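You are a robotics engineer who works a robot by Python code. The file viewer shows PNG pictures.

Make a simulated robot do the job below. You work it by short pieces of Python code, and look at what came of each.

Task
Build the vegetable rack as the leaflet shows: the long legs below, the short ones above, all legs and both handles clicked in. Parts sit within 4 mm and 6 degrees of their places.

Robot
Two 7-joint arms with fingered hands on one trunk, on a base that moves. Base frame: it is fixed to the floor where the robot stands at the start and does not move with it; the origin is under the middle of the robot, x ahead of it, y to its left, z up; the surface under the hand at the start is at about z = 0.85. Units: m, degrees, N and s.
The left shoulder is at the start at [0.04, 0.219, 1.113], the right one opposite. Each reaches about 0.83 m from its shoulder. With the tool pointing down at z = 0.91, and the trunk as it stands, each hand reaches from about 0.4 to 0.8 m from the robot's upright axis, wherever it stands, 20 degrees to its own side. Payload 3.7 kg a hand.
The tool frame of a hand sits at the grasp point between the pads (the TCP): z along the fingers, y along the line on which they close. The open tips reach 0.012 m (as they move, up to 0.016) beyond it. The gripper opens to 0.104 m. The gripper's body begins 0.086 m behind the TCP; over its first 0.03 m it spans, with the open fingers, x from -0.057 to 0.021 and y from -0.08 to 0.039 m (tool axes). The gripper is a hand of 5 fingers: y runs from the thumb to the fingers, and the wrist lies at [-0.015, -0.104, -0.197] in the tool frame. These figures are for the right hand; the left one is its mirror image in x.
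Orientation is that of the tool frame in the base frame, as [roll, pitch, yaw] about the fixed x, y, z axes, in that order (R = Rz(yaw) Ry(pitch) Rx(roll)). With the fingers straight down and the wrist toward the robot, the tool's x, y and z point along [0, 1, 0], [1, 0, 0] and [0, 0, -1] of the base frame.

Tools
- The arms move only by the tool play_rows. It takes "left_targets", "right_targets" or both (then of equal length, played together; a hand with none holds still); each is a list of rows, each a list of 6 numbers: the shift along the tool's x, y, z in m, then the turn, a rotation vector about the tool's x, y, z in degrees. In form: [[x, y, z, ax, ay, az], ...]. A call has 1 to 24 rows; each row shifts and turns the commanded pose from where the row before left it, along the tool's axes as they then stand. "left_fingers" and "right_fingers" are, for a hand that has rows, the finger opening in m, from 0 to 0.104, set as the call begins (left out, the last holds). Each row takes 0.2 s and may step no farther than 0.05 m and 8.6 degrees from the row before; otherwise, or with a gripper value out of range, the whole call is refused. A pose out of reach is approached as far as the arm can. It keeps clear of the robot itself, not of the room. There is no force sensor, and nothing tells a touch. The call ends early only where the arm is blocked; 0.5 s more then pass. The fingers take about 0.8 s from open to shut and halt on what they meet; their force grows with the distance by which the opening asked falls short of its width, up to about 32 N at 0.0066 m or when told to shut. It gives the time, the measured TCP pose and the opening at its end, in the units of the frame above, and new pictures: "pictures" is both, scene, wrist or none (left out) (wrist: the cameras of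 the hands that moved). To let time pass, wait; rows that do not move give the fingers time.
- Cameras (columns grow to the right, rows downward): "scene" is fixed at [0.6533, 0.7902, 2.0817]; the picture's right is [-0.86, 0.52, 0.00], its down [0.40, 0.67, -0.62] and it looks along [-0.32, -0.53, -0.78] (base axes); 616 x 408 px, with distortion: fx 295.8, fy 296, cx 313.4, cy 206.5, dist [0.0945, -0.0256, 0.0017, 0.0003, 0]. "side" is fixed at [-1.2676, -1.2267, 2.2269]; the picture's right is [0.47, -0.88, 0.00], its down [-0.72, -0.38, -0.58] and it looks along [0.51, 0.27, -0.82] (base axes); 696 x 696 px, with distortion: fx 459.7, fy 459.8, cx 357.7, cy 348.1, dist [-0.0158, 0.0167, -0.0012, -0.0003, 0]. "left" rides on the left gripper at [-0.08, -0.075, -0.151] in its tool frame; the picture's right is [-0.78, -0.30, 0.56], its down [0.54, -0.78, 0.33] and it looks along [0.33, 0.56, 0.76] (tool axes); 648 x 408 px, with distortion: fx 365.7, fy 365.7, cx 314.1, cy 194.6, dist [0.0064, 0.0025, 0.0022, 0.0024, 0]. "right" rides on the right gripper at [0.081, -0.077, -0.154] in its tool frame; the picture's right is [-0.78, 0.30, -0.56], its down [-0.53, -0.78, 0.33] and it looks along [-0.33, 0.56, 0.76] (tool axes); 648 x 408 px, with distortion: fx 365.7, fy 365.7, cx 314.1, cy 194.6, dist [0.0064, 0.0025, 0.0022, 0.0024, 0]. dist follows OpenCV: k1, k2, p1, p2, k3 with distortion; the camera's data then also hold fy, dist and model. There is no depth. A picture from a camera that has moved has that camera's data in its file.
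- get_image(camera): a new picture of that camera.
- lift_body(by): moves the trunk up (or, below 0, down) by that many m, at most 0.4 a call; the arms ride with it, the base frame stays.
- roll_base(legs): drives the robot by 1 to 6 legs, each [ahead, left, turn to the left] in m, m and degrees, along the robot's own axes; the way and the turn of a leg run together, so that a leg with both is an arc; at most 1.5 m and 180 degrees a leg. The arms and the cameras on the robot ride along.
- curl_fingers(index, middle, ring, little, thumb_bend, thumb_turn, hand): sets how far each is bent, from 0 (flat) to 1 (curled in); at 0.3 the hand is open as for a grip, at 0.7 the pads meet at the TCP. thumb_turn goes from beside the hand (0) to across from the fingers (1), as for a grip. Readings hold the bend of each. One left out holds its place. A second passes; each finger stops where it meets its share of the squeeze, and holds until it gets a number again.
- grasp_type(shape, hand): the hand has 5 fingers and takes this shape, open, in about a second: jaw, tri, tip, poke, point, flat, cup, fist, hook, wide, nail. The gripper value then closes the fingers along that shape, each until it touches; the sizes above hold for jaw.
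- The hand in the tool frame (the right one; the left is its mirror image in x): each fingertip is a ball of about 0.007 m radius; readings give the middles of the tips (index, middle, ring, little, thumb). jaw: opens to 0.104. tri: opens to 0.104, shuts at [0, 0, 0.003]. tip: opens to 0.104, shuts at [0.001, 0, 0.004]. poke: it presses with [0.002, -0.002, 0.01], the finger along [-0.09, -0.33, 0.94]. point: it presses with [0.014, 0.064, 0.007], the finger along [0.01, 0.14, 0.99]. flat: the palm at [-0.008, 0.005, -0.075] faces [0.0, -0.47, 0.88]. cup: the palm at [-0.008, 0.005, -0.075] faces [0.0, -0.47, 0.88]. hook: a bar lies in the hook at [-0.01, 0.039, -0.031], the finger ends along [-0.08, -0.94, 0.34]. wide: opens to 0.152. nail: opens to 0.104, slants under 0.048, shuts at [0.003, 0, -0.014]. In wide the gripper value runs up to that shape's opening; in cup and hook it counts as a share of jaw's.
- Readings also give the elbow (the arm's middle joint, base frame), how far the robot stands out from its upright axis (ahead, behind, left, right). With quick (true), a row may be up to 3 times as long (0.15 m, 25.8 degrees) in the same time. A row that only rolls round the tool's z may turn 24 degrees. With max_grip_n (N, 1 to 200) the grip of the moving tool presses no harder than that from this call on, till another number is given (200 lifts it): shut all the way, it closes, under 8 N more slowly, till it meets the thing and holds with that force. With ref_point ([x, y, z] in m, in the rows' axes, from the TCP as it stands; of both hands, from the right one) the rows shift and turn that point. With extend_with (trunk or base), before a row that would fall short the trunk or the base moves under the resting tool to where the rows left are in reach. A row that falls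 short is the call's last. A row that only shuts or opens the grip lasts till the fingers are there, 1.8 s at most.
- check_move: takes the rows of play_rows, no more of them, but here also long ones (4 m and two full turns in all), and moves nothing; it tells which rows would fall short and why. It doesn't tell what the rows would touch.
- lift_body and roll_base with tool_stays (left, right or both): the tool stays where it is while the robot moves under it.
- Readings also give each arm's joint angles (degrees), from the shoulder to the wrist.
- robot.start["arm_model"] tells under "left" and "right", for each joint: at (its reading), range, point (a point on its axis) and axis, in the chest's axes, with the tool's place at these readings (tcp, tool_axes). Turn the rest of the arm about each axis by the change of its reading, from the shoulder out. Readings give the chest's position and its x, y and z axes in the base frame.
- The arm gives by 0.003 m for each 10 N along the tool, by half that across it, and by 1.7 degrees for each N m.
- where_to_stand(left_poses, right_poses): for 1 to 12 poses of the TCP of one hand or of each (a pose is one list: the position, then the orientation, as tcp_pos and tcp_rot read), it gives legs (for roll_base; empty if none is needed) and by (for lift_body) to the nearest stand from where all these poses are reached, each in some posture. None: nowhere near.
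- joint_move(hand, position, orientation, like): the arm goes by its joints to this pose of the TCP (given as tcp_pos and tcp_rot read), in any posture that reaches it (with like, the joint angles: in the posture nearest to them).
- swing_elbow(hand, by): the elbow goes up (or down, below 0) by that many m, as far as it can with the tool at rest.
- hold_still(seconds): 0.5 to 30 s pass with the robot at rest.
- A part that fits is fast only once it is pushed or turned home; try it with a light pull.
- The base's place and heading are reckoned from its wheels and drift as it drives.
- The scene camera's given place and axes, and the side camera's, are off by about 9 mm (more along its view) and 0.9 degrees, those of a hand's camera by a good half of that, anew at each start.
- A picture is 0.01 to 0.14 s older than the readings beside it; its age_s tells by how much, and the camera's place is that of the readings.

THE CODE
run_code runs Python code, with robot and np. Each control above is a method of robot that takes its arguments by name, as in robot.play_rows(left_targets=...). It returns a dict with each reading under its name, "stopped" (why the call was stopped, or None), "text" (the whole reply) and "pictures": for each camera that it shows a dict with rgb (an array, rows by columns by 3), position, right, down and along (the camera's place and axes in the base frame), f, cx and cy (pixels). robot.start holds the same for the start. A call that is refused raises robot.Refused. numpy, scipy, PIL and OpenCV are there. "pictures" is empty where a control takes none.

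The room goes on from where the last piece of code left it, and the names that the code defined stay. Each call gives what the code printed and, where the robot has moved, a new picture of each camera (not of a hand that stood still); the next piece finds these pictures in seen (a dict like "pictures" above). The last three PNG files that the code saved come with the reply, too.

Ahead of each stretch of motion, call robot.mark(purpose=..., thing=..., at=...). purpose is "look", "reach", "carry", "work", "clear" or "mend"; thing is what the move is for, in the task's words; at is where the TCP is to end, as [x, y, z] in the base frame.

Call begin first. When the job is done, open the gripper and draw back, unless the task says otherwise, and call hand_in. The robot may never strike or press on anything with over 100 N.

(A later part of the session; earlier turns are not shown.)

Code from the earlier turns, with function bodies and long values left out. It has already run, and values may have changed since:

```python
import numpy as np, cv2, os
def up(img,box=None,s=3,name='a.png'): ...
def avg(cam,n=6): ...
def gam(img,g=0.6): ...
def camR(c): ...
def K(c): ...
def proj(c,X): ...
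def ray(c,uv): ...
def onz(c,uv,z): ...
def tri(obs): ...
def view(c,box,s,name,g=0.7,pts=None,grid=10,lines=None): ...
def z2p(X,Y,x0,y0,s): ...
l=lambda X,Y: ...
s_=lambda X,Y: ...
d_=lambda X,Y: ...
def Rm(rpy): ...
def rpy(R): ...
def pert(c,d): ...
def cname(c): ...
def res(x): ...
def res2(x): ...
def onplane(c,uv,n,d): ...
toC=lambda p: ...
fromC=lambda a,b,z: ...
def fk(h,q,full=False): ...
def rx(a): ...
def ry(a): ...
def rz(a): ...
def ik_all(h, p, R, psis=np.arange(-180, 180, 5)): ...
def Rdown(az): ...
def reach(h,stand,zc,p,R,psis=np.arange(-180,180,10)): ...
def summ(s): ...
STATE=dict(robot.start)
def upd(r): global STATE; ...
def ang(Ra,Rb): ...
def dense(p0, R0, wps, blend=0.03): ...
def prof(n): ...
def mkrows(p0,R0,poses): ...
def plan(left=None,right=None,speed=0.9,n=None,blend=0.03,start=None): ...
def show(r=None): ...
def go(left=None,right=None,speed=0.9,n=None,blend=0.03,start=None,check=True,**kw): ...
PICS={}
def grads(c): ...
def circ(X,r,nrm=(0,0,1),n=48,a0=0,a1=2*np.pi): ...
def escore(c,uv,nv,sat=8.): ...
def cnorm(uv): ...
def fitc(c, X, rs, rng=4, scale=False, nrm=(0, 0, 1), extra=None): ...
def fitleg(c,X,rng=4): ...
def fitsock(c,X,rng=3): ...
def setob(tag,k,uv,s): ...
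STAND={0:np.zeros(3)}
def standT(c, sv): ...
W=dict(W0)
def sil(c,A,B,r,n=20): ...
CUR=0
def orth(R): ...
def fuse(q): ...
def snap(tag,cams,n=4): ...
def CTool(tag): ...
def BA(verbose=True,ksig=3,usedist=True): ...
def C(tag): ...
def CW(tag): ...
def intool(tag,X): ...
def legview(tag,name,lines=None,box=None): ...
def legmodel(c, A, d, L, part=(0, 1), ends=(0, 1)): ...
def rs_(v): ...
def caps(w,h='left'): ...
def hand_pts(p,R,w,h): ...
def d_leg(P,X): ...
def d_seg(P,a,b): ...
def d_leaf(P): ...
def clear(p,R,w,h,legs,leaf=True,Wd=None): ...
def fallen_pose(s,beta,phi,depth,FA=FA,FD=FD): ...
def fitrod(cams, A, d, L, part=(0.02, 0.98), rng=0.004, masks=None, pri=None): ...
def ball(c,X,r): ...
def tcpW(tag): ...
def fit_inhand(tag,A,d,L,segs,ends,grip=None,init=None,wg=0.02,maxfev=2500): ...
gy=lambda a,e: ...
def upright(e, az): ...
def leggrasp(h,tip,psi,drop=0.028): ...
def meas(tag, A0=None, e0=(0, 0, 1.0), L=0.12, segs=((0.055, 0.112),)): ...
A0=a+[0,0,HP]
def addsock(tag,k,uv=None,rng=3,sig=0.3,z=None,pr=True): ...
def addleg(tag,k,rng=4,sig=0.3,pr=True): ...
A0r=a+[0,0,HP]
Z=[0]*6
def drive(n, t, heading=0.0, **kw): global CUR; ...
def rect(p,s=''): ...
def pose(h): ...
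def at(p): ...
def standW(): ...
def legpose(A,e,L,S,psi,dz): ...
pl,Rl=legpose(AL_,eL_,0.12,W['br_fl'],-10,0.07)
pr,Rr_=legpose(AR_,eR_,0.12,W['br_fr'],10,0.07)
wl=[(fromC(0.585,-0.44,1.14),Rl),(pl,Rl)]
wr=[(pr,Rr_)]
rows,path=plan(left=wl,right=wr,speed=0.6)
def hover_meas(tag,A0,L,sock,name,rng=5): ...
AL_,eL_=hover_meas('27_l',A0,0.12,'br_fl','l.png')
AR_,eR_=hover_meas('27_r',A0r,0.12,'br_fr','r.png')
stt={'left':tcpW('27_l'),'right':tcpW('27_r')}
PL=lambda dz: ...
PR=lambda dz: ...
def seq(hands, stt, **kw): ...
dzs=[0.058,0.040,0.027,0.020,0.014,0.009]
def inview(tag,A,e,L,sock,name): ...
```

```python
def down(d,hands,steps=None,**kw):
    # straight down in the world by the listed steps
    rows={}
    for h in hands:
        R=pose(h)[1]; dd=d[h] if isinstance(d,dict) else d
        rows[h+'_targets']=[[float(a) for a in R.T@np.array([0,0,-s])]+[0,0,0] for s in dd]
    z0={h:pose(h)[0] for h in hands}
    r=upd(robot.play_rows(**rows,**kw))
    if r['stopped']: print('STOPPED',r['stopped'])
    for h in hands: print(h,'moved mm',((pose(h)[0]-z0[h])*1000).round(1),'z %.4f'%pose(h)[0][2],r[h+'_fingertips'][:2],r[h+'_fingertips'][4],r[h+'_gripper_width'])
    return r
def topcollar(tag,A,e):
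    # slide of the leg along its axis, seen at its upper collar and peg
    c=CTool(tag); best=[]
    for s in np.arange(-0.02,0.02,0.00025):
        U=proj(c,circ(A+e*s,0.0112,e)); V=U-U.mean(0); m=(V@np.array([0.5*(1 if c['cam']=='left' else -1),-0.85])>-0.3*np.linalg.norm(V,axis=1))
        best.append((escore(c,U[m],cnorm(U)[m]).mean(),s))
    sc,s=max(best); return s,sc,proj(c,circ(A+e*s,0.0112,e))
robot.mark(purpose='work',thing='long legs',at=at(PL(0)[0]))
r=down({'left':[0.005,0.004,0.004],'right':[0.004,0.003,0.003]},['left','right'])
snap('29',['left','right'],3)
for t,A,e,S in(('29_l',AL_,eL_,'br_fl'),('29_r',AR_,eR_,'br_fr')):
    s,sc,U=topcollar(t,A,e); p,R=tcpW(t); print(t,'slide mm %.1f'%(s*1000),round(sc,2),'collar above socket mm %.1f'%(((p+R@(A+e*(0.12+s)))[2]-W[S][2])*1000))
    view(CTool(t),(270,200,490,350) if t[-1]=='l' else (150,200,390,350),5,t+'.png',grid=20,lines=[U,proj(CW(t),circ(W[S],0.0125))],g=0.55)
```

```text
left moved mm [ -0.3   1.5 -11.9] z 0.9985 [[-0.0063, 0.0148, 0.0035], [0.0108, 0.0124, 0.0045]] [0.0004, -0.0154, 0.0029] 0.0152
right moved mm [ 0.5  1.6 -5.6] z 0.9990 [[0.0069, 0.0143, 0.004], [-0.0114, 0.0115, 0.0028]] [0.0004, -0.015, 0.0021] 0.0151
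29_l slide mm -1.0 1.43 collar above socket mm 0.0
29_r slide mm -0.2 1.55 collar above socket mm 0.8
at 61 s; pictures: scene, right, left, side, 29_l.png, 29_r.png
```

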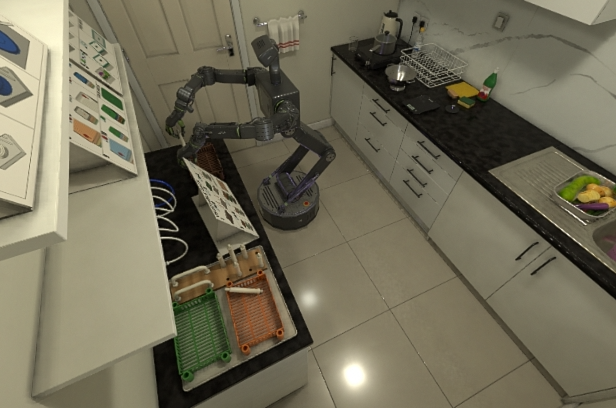

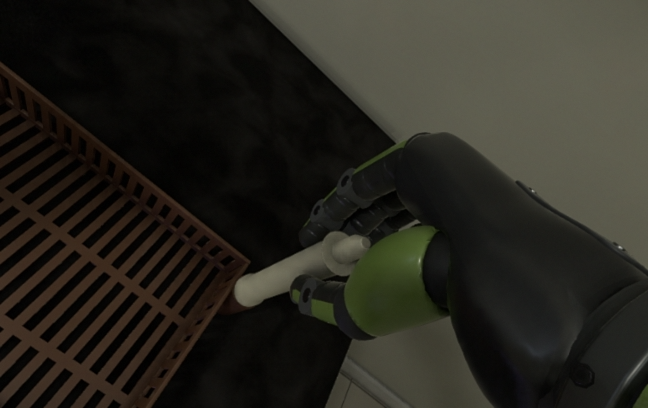

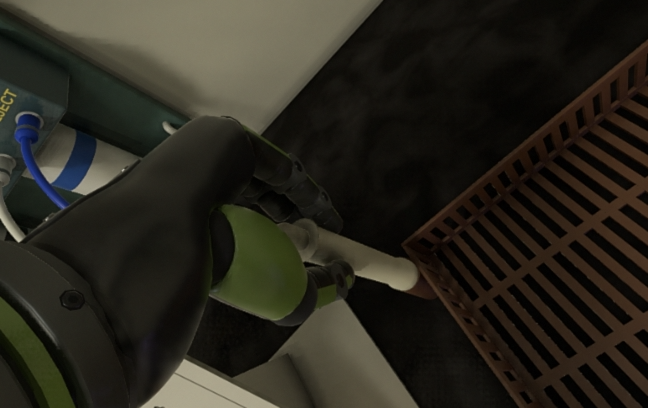

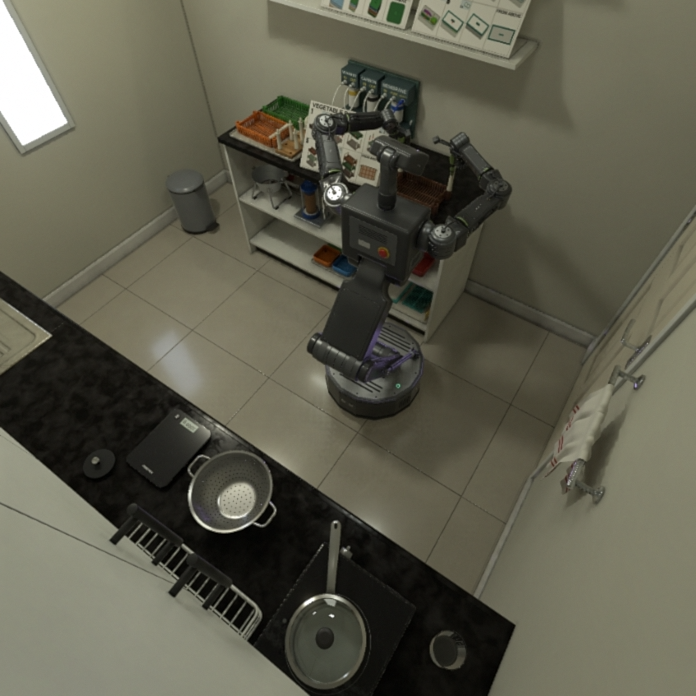

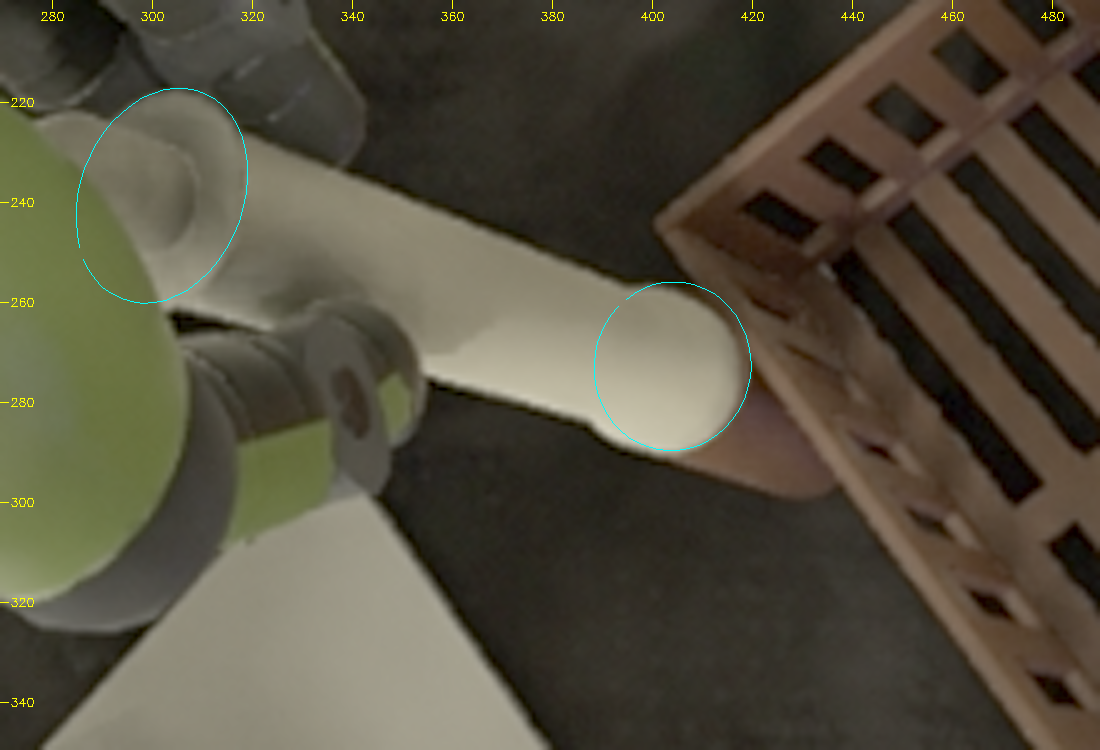

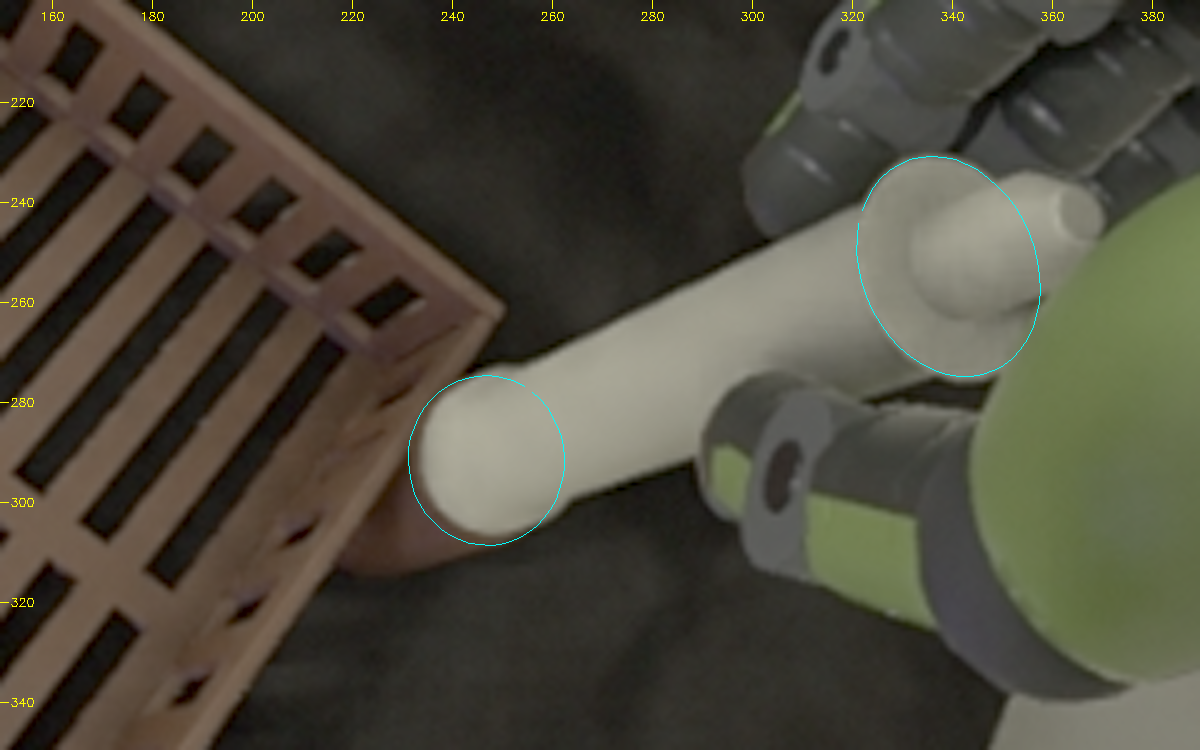

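```python
GT=dict(index=0.667,middle=0.682,thumb_bend=0.678)
r=upd(robot.play_rows(left_targets=[Z],right_targets=[Z],max_grip_n=200))
r=upd(robot.curl_fingers(hand='left',**GT)); r=upd(robot.curl_fingers(hand='right',**GT))
for h in('left','right'): print(r[h+'_fingertips'],r[h+'_bend'])
snap('30',['left','right'],2)
r=down({'left':[0.003,0.003,0.003],'right':[0.003,0.003,0.002]},['left','right'])
snap('31',['left','right'],3)
for t,A,e,S in(('30_l',AL_,eL_,'br_fl'),('30_r',AR_,eR_,'br_fr'),('31_l',AL_,eL_,'br_fl'),('31_r',AR_,eR_,'br_fr')):
    s,sc,U=topcollar(t,A,e); p,R=tcpW(t); print(t,'z %.4f'%p[2],'slide mm %.1f'%(s*1000),round(sc,2),'collar above socket mm %.1f'%(((p+R@(A+e*(0.12+s)))[2]-W[S][2])*1000))
    if t[:2]=='31': view(CTool(t),(270,200,490,350) if t[-1]=='l' else (150,200,390,350),5,t+'.png',grid=20,lines=[U,proj(CW(t),circ(W[S],0.0125))],g=0.55)
```

```text
[[-0.0059, 0.0141, 0.0061], [0.01, 0.0117, 0.0049], [0.0249, -0.0074, -0.0549], [0.0359, -0.0079, -0.0622], [-0.001, -0.0129, 0.004]] [0.63, 0.65, 0.95, 0.96, 0.69, 1.0]
[[0.0058, 0.0119, 0.0054], [-0.0123, 0.0093, 0.004], [-0.0262, 0.0291, -0.0003], [-0.0423, 0.0306, -0.013], [-0.0017, -0.0152, 0.0034]] [0.65, 0.69, 0.54, 0.54, 0.66, 1.0]
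left moved mm [ 0.2 -1.7 -8.4] z 0.9908 [[-0.006, 0.013, 0.0057], [0.0131, 0.0101, 0.0021]] [0.0005, -0.0136, -0.0005] 0.0135
right moved mm [ 0.6 -0.9 -0.5] z 0.9970 [[0.0058, 0.0119, 0.0054], [-0.0106, 0.0086, 0.0038]] [-0.0017, -0.0152, 0.0034] 0.0127
30_l z 0.9991 slide mm -1.5 1.37 collar above socket mm 0.7
30_r z 0.9973 slide mm -0.5 1.28 collar above socket mm -0.4
31_l z 0.9910 slide mm -9.0 1.3 collar above socket mm 0.2
31_r z 0.9964 slide mm -1.7 1.42 collar above socket mm -0.0
at 65 s; pictures: scene, left, side, 31_l.png, 31_r.png
```

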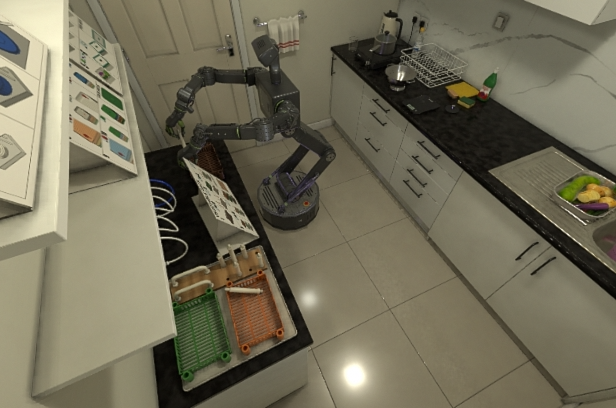

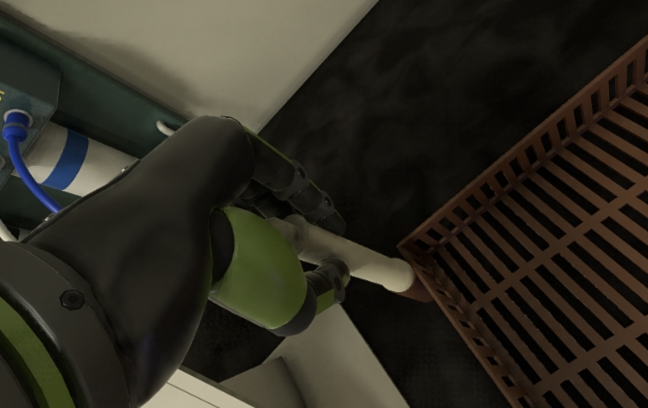

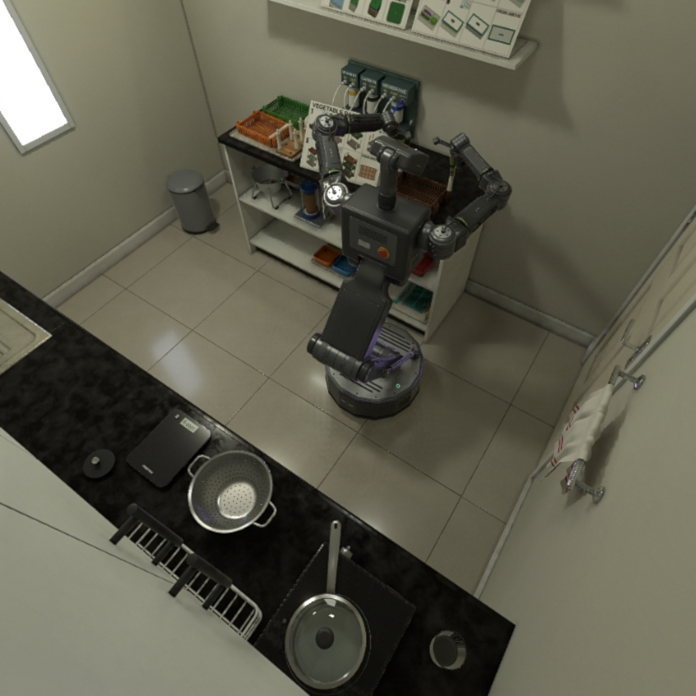

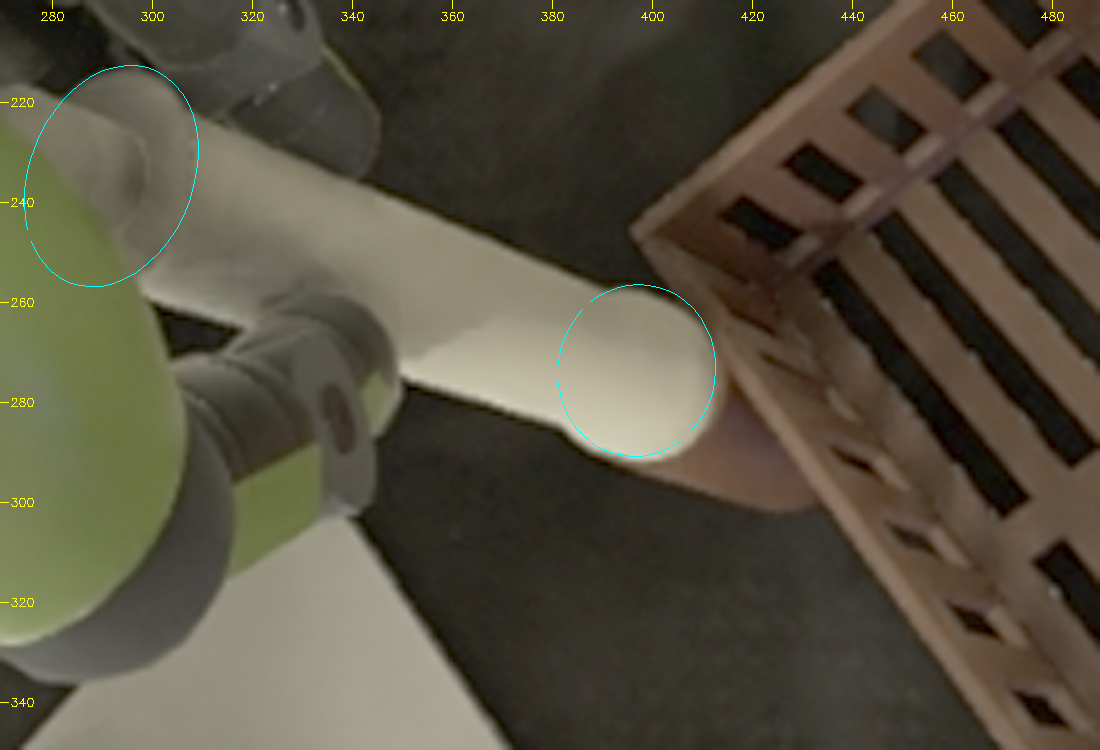

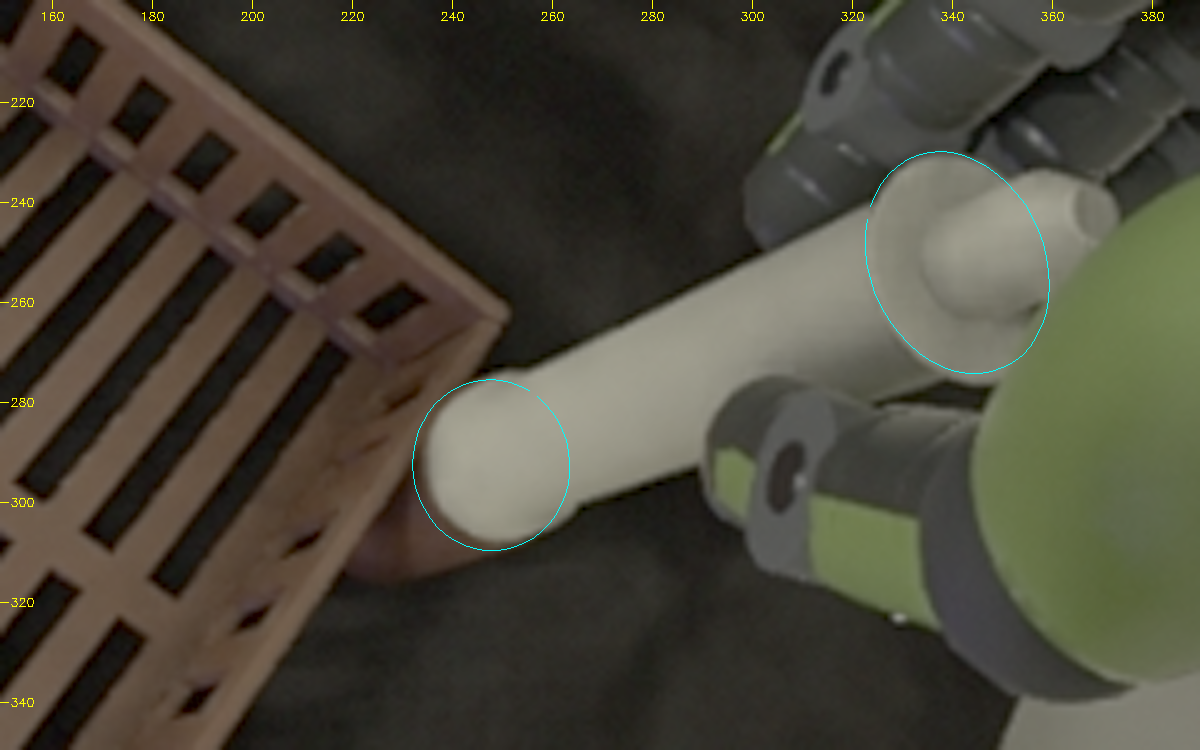

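```python
r=down({'left':[-0.001,-0.002,-0.004],'right':[-0.005,-0.005,-0.004]},['left','right'])
snap('32',['left','right'],3)
def flow(t0,t1,box):
    x0,y0,x1,y1=box; a=PICS[t0]['rgbf'].mean(2).astype(np.float32); b=PICS[t1]['rgbf'].mean(2).astype(np.float32)
    m=12; res=cv2.matchTemplate(b[y0-m:y1+m,x0-m:x1+m],a[y0:y1,x0:x1],cv2.TM_CCOEFF_NORMED); j,i=np.unravel_index(res.argmax(),res.shape)
    sub=lambda v:0.5*(v[0]-v[2])/(v[0]-2*v[1]+v[2]) if len(v)==3 else 0
    return np.round([i-m+sub(res[j,max(i-1,0):i+2]),j-m+sub(res[max(j-1,0):j+2,i])],1),round(float(res.max()),2)
for t0,t1,boxes,S in(('31_l','32_l',dict(basket=(420,225,460,265),stand=(325,305,365,335),collar=(385,260,412,292)),'br_fl'),('31_r','32_r',dict(basket=(205,240,250,275),counter=(320,345,370,380),collar=(232,278,262,312)),'br_fr')):
    print(t1,{k:flow(t0,t1,b) for k,b in boxes.items()},'a socket at rest would move',(proj(C(t1),at(W[S]))-proj(C(t0),at(W[S]))).round(1))
    view(CTool(t1),(270,200,490,350) if t1[-1]=='l' else (150,200,390,350),5,t1+'.png',grid=20,g=0.55)
```

```text
left moved mm [-0.9  0.4  2.3] z 0.9931 [[-0.0058, 0.0142, 0.0064], [0.0119, 0.0108, 0.0037]] [0.0019, -0.0138, 0.0023] 0.0134
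right moved mm [0.1 1.7 4.1] z 1.0011 [[0.0066, 0.0128, 0.0045], [-0.0106, 0.0086, 0.0038]] [-0.0003, -0.0149, 0.0036] 0.0133
32_l {'basket': (array([ 2.4, -3.1]), 0.96), 'stand': (array([-0.1, -5.7]), 1.0), 'collar': (array([ 2.2, -2.7]), 0.98)} a socket at rest would move [[ 2.3 -2. ]]
32_r {'basket': (array([1.2, 0.1]), 0.97), 'counter': (array([-1.8, -3.5]), 1.0), 'collar': (array([ 0.7, -0. ]), 1.0)} a socket at rest would move [[-1.5  1.2]]
at 66 s; pictures: scene, right, side, 32_l.png, 32_r.png
```

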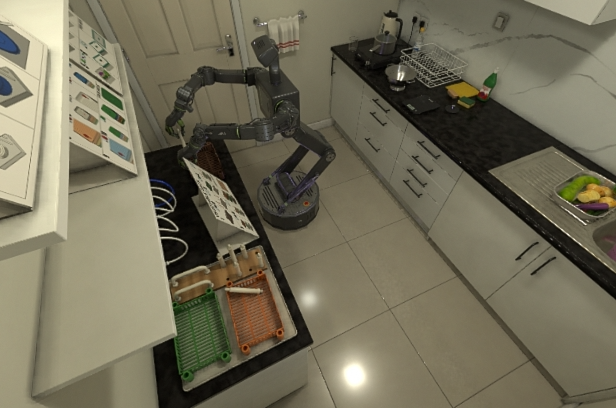

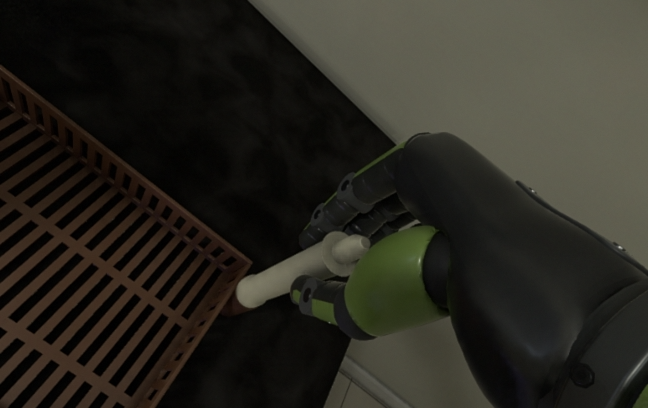

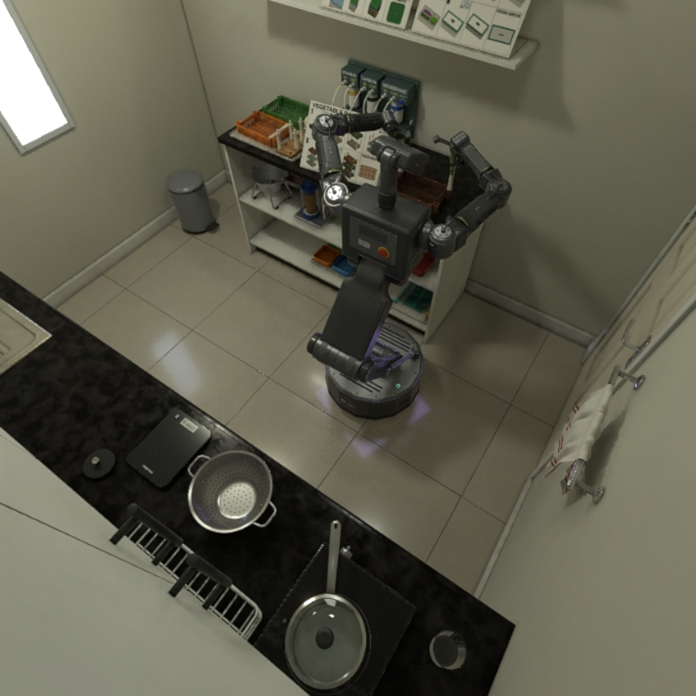

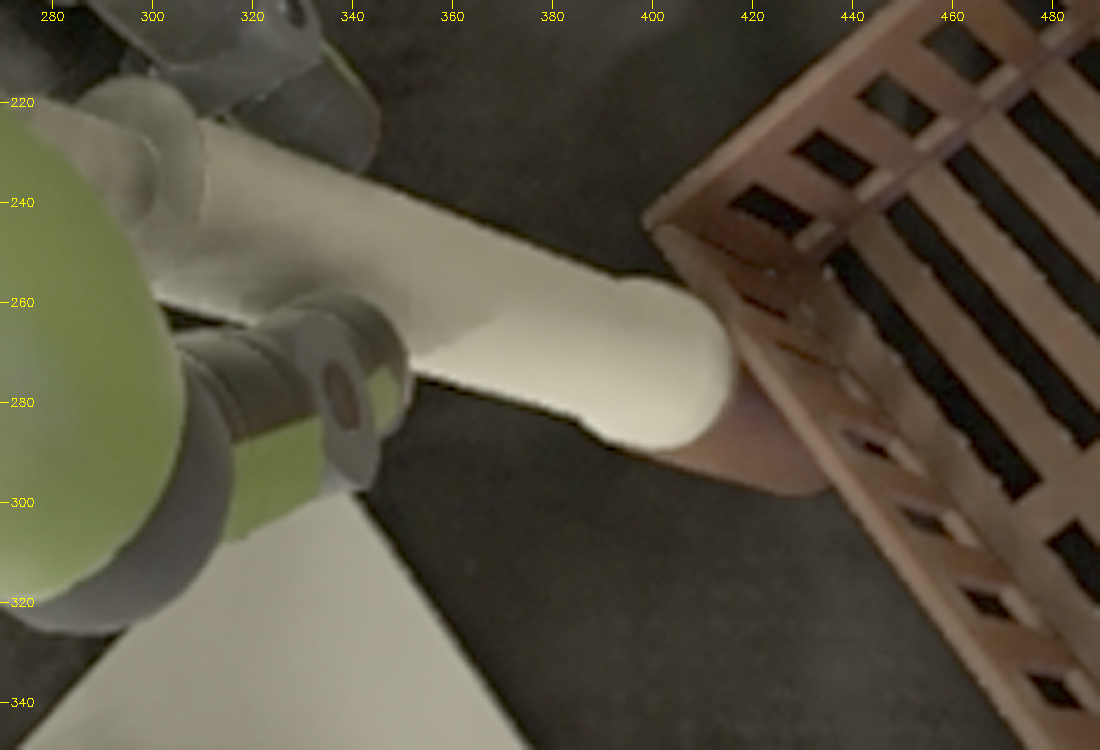

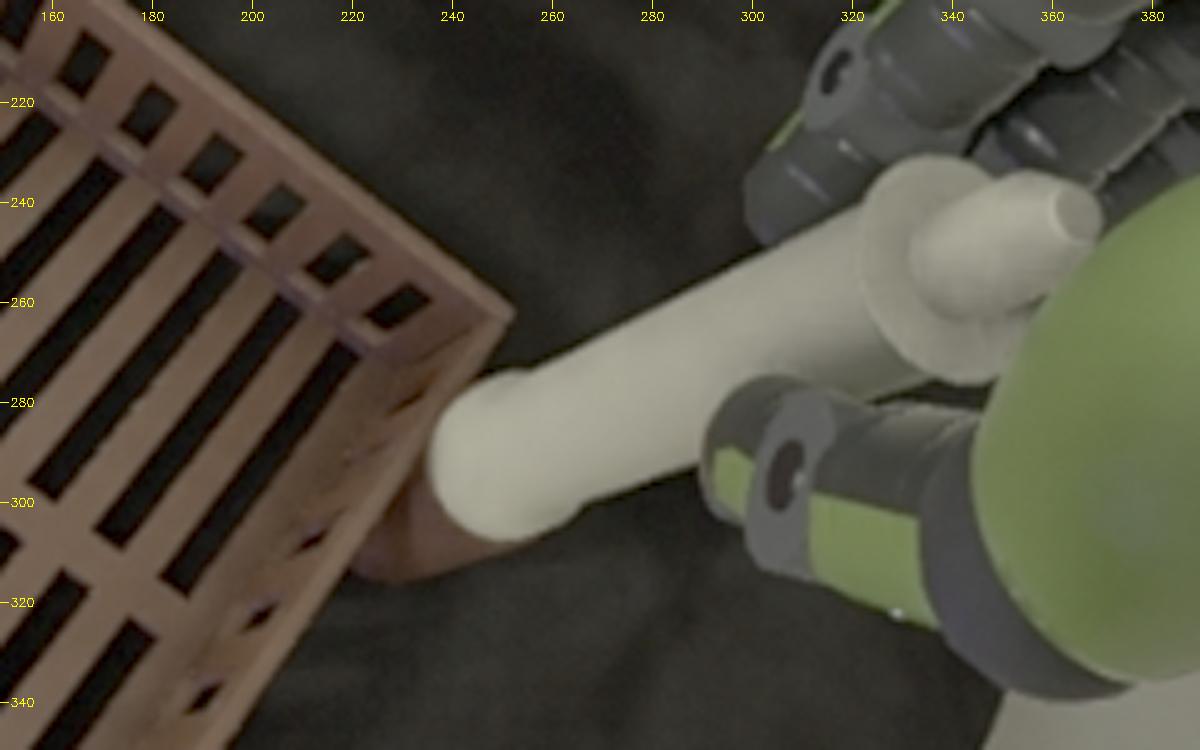

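```python
r=down({'left':[-0.004,-0.005],'right':[-0.003,-0.004]},['left','right'])
snap('33',['left','right'],3)
for t0,t1,boxes,S in(('32_l','33_l',dict(basket=(420,225,460,265),stand=(325,305,365,335),collar=(385,260,412,292)),'br_fl'),('32_r','33_r',dict(basket=(205,240,250,275),counter=(320,330,370,380),collar=(232,278,262,312)),'br_fr')):
    print(t1,{k:flow(t0,t1,b) for k,b in boxes.items()},'a socket at rest would move',(proj(C(t1),at(W[S]))-proj(C(t0),at(W[S]))).round(1))
    view(CTool(t1),(270,200,490,350) if t1[-1]=='l' else (150,200,390,350),5,t1+'.png',grid=20,g=0.55)
```

```text
left moved mm [-1.7 -0.4  9.8] z 1.0029 [[-0.0058, 0.0142, 0.0064], [0.0119, 0.0108, 0.0037]] [0.0019, -0.0138, 0.0023] 0.0135
right moved mm [ 1.  -1.8  9.2] z 1.0103 [[0.006, 0.0119, 0.0052], [-0.0106, 0.0086, 0.0038]] [-0.0009, -0.0151, 0.0038] 0.0134
33_l {'basket': (array([-7.3, -7.1]), 0.89), 'stand': (array([ 3., -2.]), 1.0), 'collar': (array([-4.8, -5.8]), 0.98)} a socket at rest would move [[3.6 2.2]]
33_r {'basket': (array([ 3.8, -6.7]), 0.87), 'counter': (array([-5.1, -1.3]), 0.99), 'collar': (array([ 3.9, -6.6]), 0.99)} a socket at rest would move [[-6.2  2.7]]
at 66 s; pictures: scene, right, left, side, 33_l.png, 33_r.png
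```

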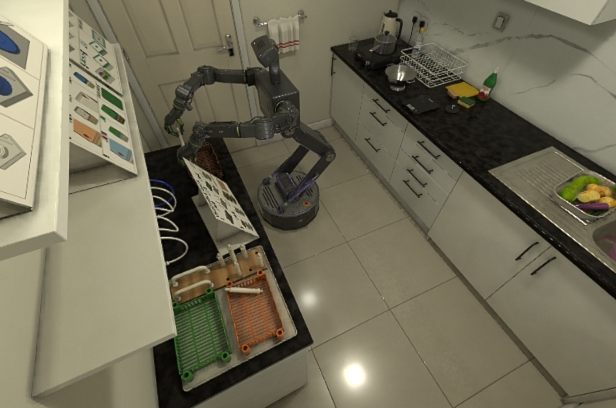

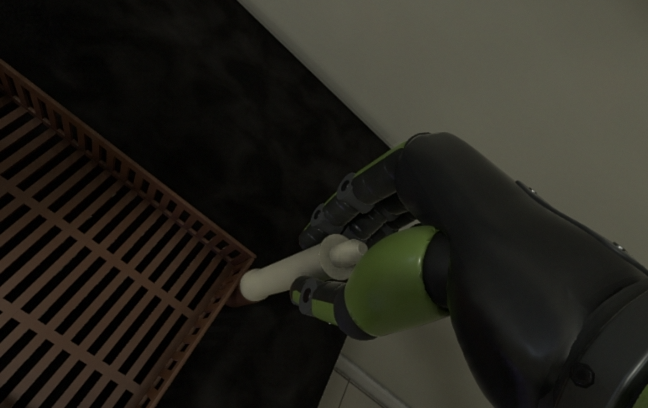

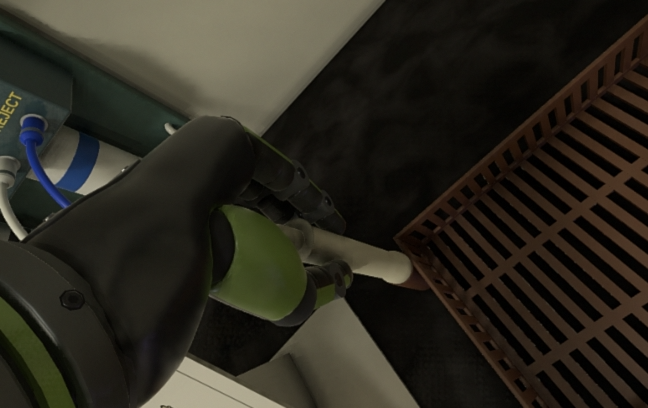

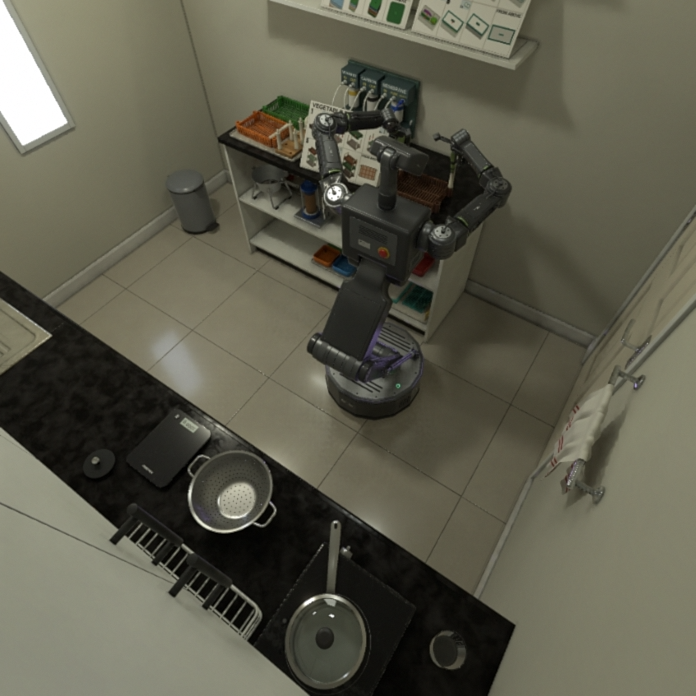

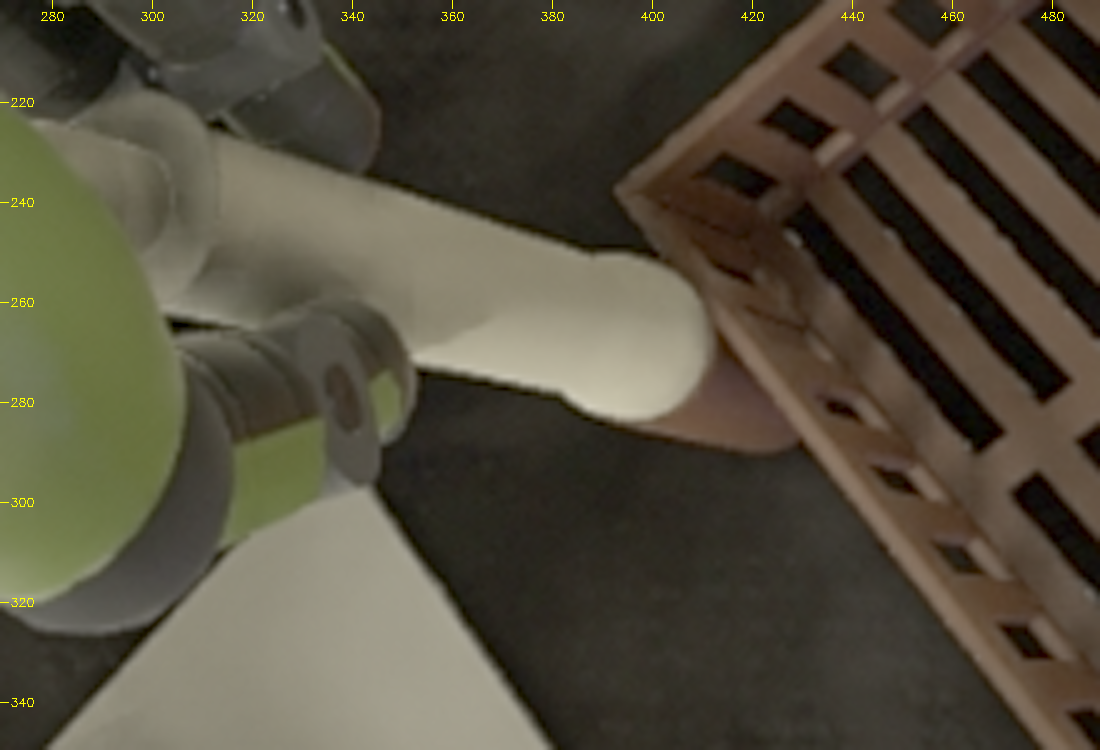

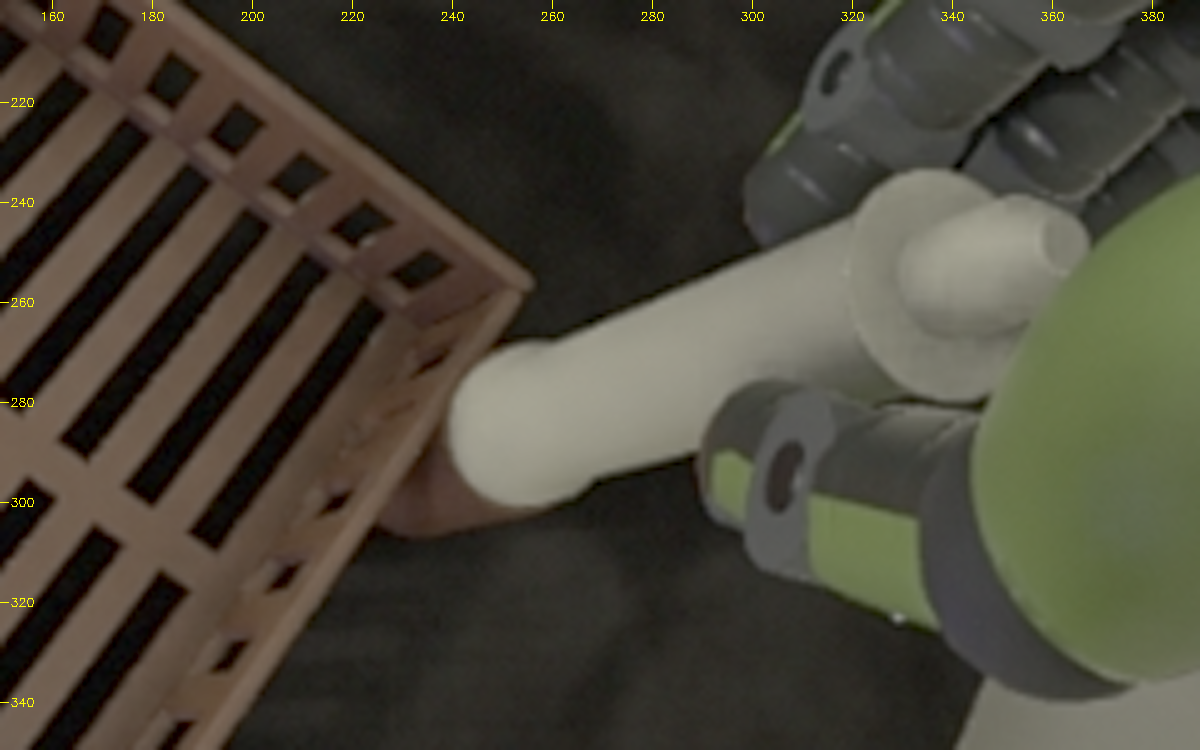

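```python
r=down({'left':[0.005,0.005,0.005,0.005],'right':[0.005,0.005,0.005,0.004]},['left','right'])
snap('34',['left','right'],2)
robot.mark(purpose='clear',thing='long legs',at=at(fromC(0.50,-0.44,1.17)))
r=down({'left':[-0.007],'right':[-0.007]},['left','right'],left_fingers=0.042,right_fingers=0.042)
print(r['left_fingertips'],r['left_bend'],STATE['clock'])
snap('35',['left','right'],2)
```

```text
left moved mm [  3.5  -0.3 -11.1] z 0.9918 [[-0.0058, 0.0142, 0.0064], [0.0119, 0.0108, 0.0037]] [0.001, -0.0138, 0.0022] 0.0132
right moved mm [ -2.8  -0.  -14.5] z 0.9958 [[0.0058, 0.0135, 0.0052], [-0.0111, 0.008, 0.0041]] [0.0, -0.015, 0.0037] 0.0133
left moved mm [-0.6  1.7  0.4] z 0.9922 [[-0.0085, 0.0288, 0.004], [0.0094, 0.0279, 0.0037]] [0.0011, -0.0297, 0.003] 0.0434
right moved mm [2.5 0.3 3.1] z 0.9989 [[0.0062, 0.029, 0.0033], [-0.011, 0.0283, 0.0039]] [0.0002, -0.0286, 0.0023] 0.0429
[[-0.0085, 0.0288, 0.004], [0.0094, 0.0279, 0.0037], [0.0249, -0.0074, -0.0549], [0.0359, -0.0079, -0.0622], [0.0011, -0.0297, 0.003]] [0.54, 0.54, 0.95, 0.96, 0.52, 1.0] 69.0
at 69 s; pictures: scene, right, left, side
```

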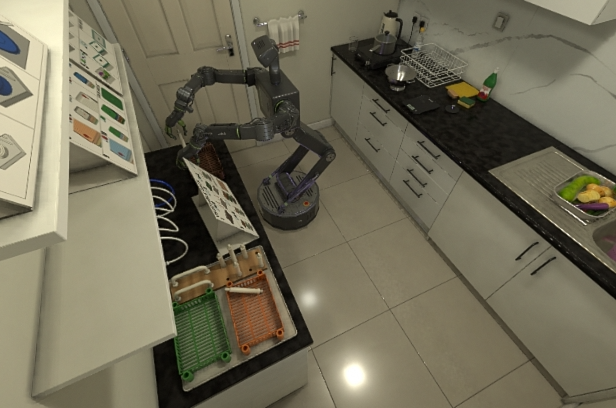

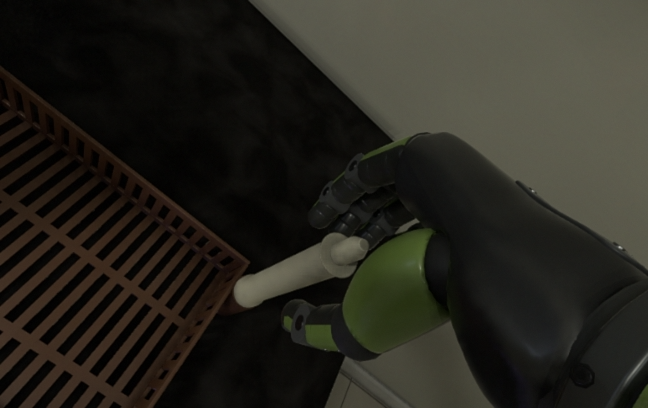

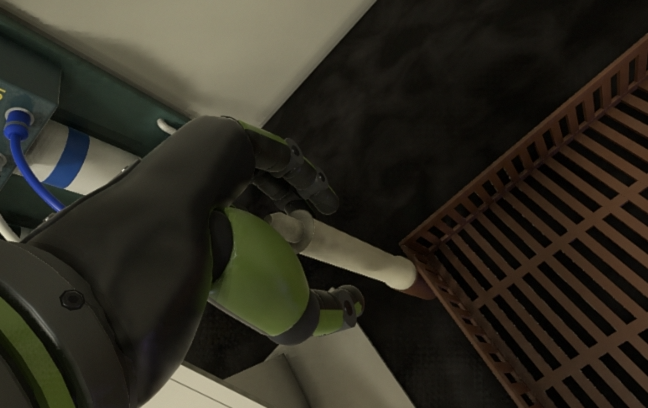

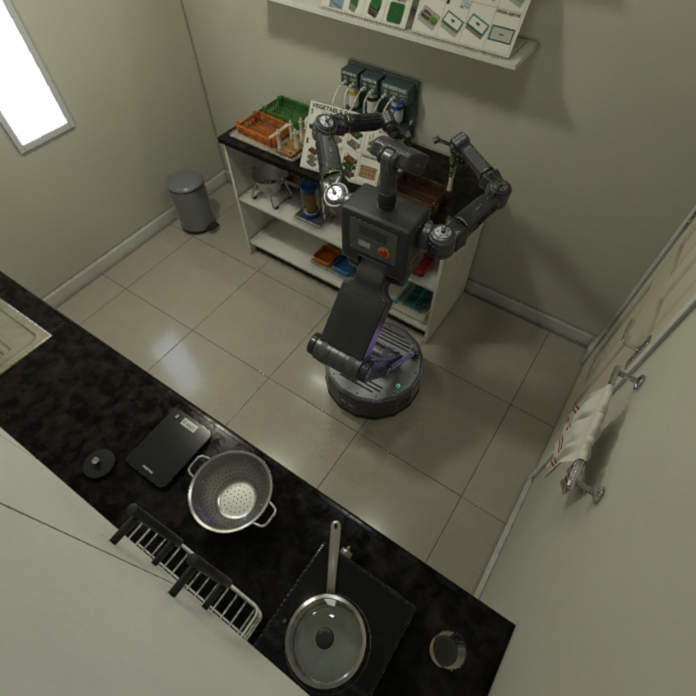

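```python
cl,cr,cr2=CW('21_l'),CW('21_r'),CW('22_r')
t1,e1=tri([(cl,z2p(590,357,260,0,3)),(cr,z2p(714,278,0,0,3))]); t2,e2=tri([(cl,z2p(673,713,260,0,3)),(cr,z2p(245,415,0,0,3))]); print(toC(t1),e1,toC(t2),e2,np.linalg.norm(t1-t2))
d=(t2-t1)/np.linalg.norm(t2-t1)
FA,FD,xx=fitrod([(cl,(0.02,0.98),(0,1),1),(cr,(0.02,0.98),(0,1),1),(cr2,(0.02,0.98),(0,1),1)],(t1+t2)/2-d*0.06,d,0.12); print(xx,toC(FA),toC(FD))
# orange basket frame
oa,ob=W['O_nr3'],W['O_fr3']; ou=(ob-oa)/np.linalg.norm(ob-oa); ov=np.cross([0,0,1],ou)
for nm_,c,uv in(('corner nr',cr,z2p(305,568,0,0,3)),('corner nr',cl,z2p(848,697,260,0,3)),('corner fr',cl,z2p(612,362,260,0,3)),('corner fl',cl,z2p(217,607,260,0,3))):
    X=onz(c,[uv],oa[2])[0]; print(nm_,(X-oa)@ou,(X-oa)@ov)
for s in(0,0.02,0.03,0.04,0.05,0.06,0.12): X=FA+FD*s; print(s,toC(X),'from socket line %.4f'%((X-oa)@ov),'below rim %.4f'%(oa[2]-X[2]))
view(cr2,(70,10,300,150),5,'r.png',lines=legmodel(cr2,FA,FD,0.12),grid=20)
view(cl,(420,100,560,260),5,'l.png',lines=legmodel(cl,FA,FD,0.12),grid=20)
```

```text
[0.6561 0.2494 0.9116] [array([ 0. , -0.4]), array([-0.5,  0.1])] [0.5182 0.3027 0.874 ] [array([0.3, 0.8]), array([ 1.1, -0.4])] 0.15255197688597322
[ 0.3084 -1.5015  2.8956  6.4466  3.6351] [0.638  0.2571 0.9081] [-0.8835  0.3484 -0.3132]
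corner nr -0.018950051979956174 0.012542037408559272
corner nr -0.018216064161163854 0.013006093080267985
corner fr 0.1466086836620676 0.012307147974060297
corner fl 0.1468482536686622 0.21995800994470183
0 [0.638  0.2571 0.9081] from socket line 0.0250 below rim -0.0018
0.02 [0.6203 0.264  0.9018] from socket line 0.0313 below rim 0.0045
0.03 [0.6115 0.2675 0.8987] from socket line 0.0344 below rim 0.0076
0.04 [0.6027 0.271  0.8955] from socket line 0.0375 below rim 0.0108
0.05 [0.5938 0.2745 0.8924] from socket line 0.0406 below rim 0.0139
0.06 [0.585  0.278  0.8893] from socket line 0.0437 below rim 0.0170
0.12 [0.532  0.2989 0.8705] from socket line 0.0624 below rim 0.0358
at 69 s; pictures: r.png, l.png
```

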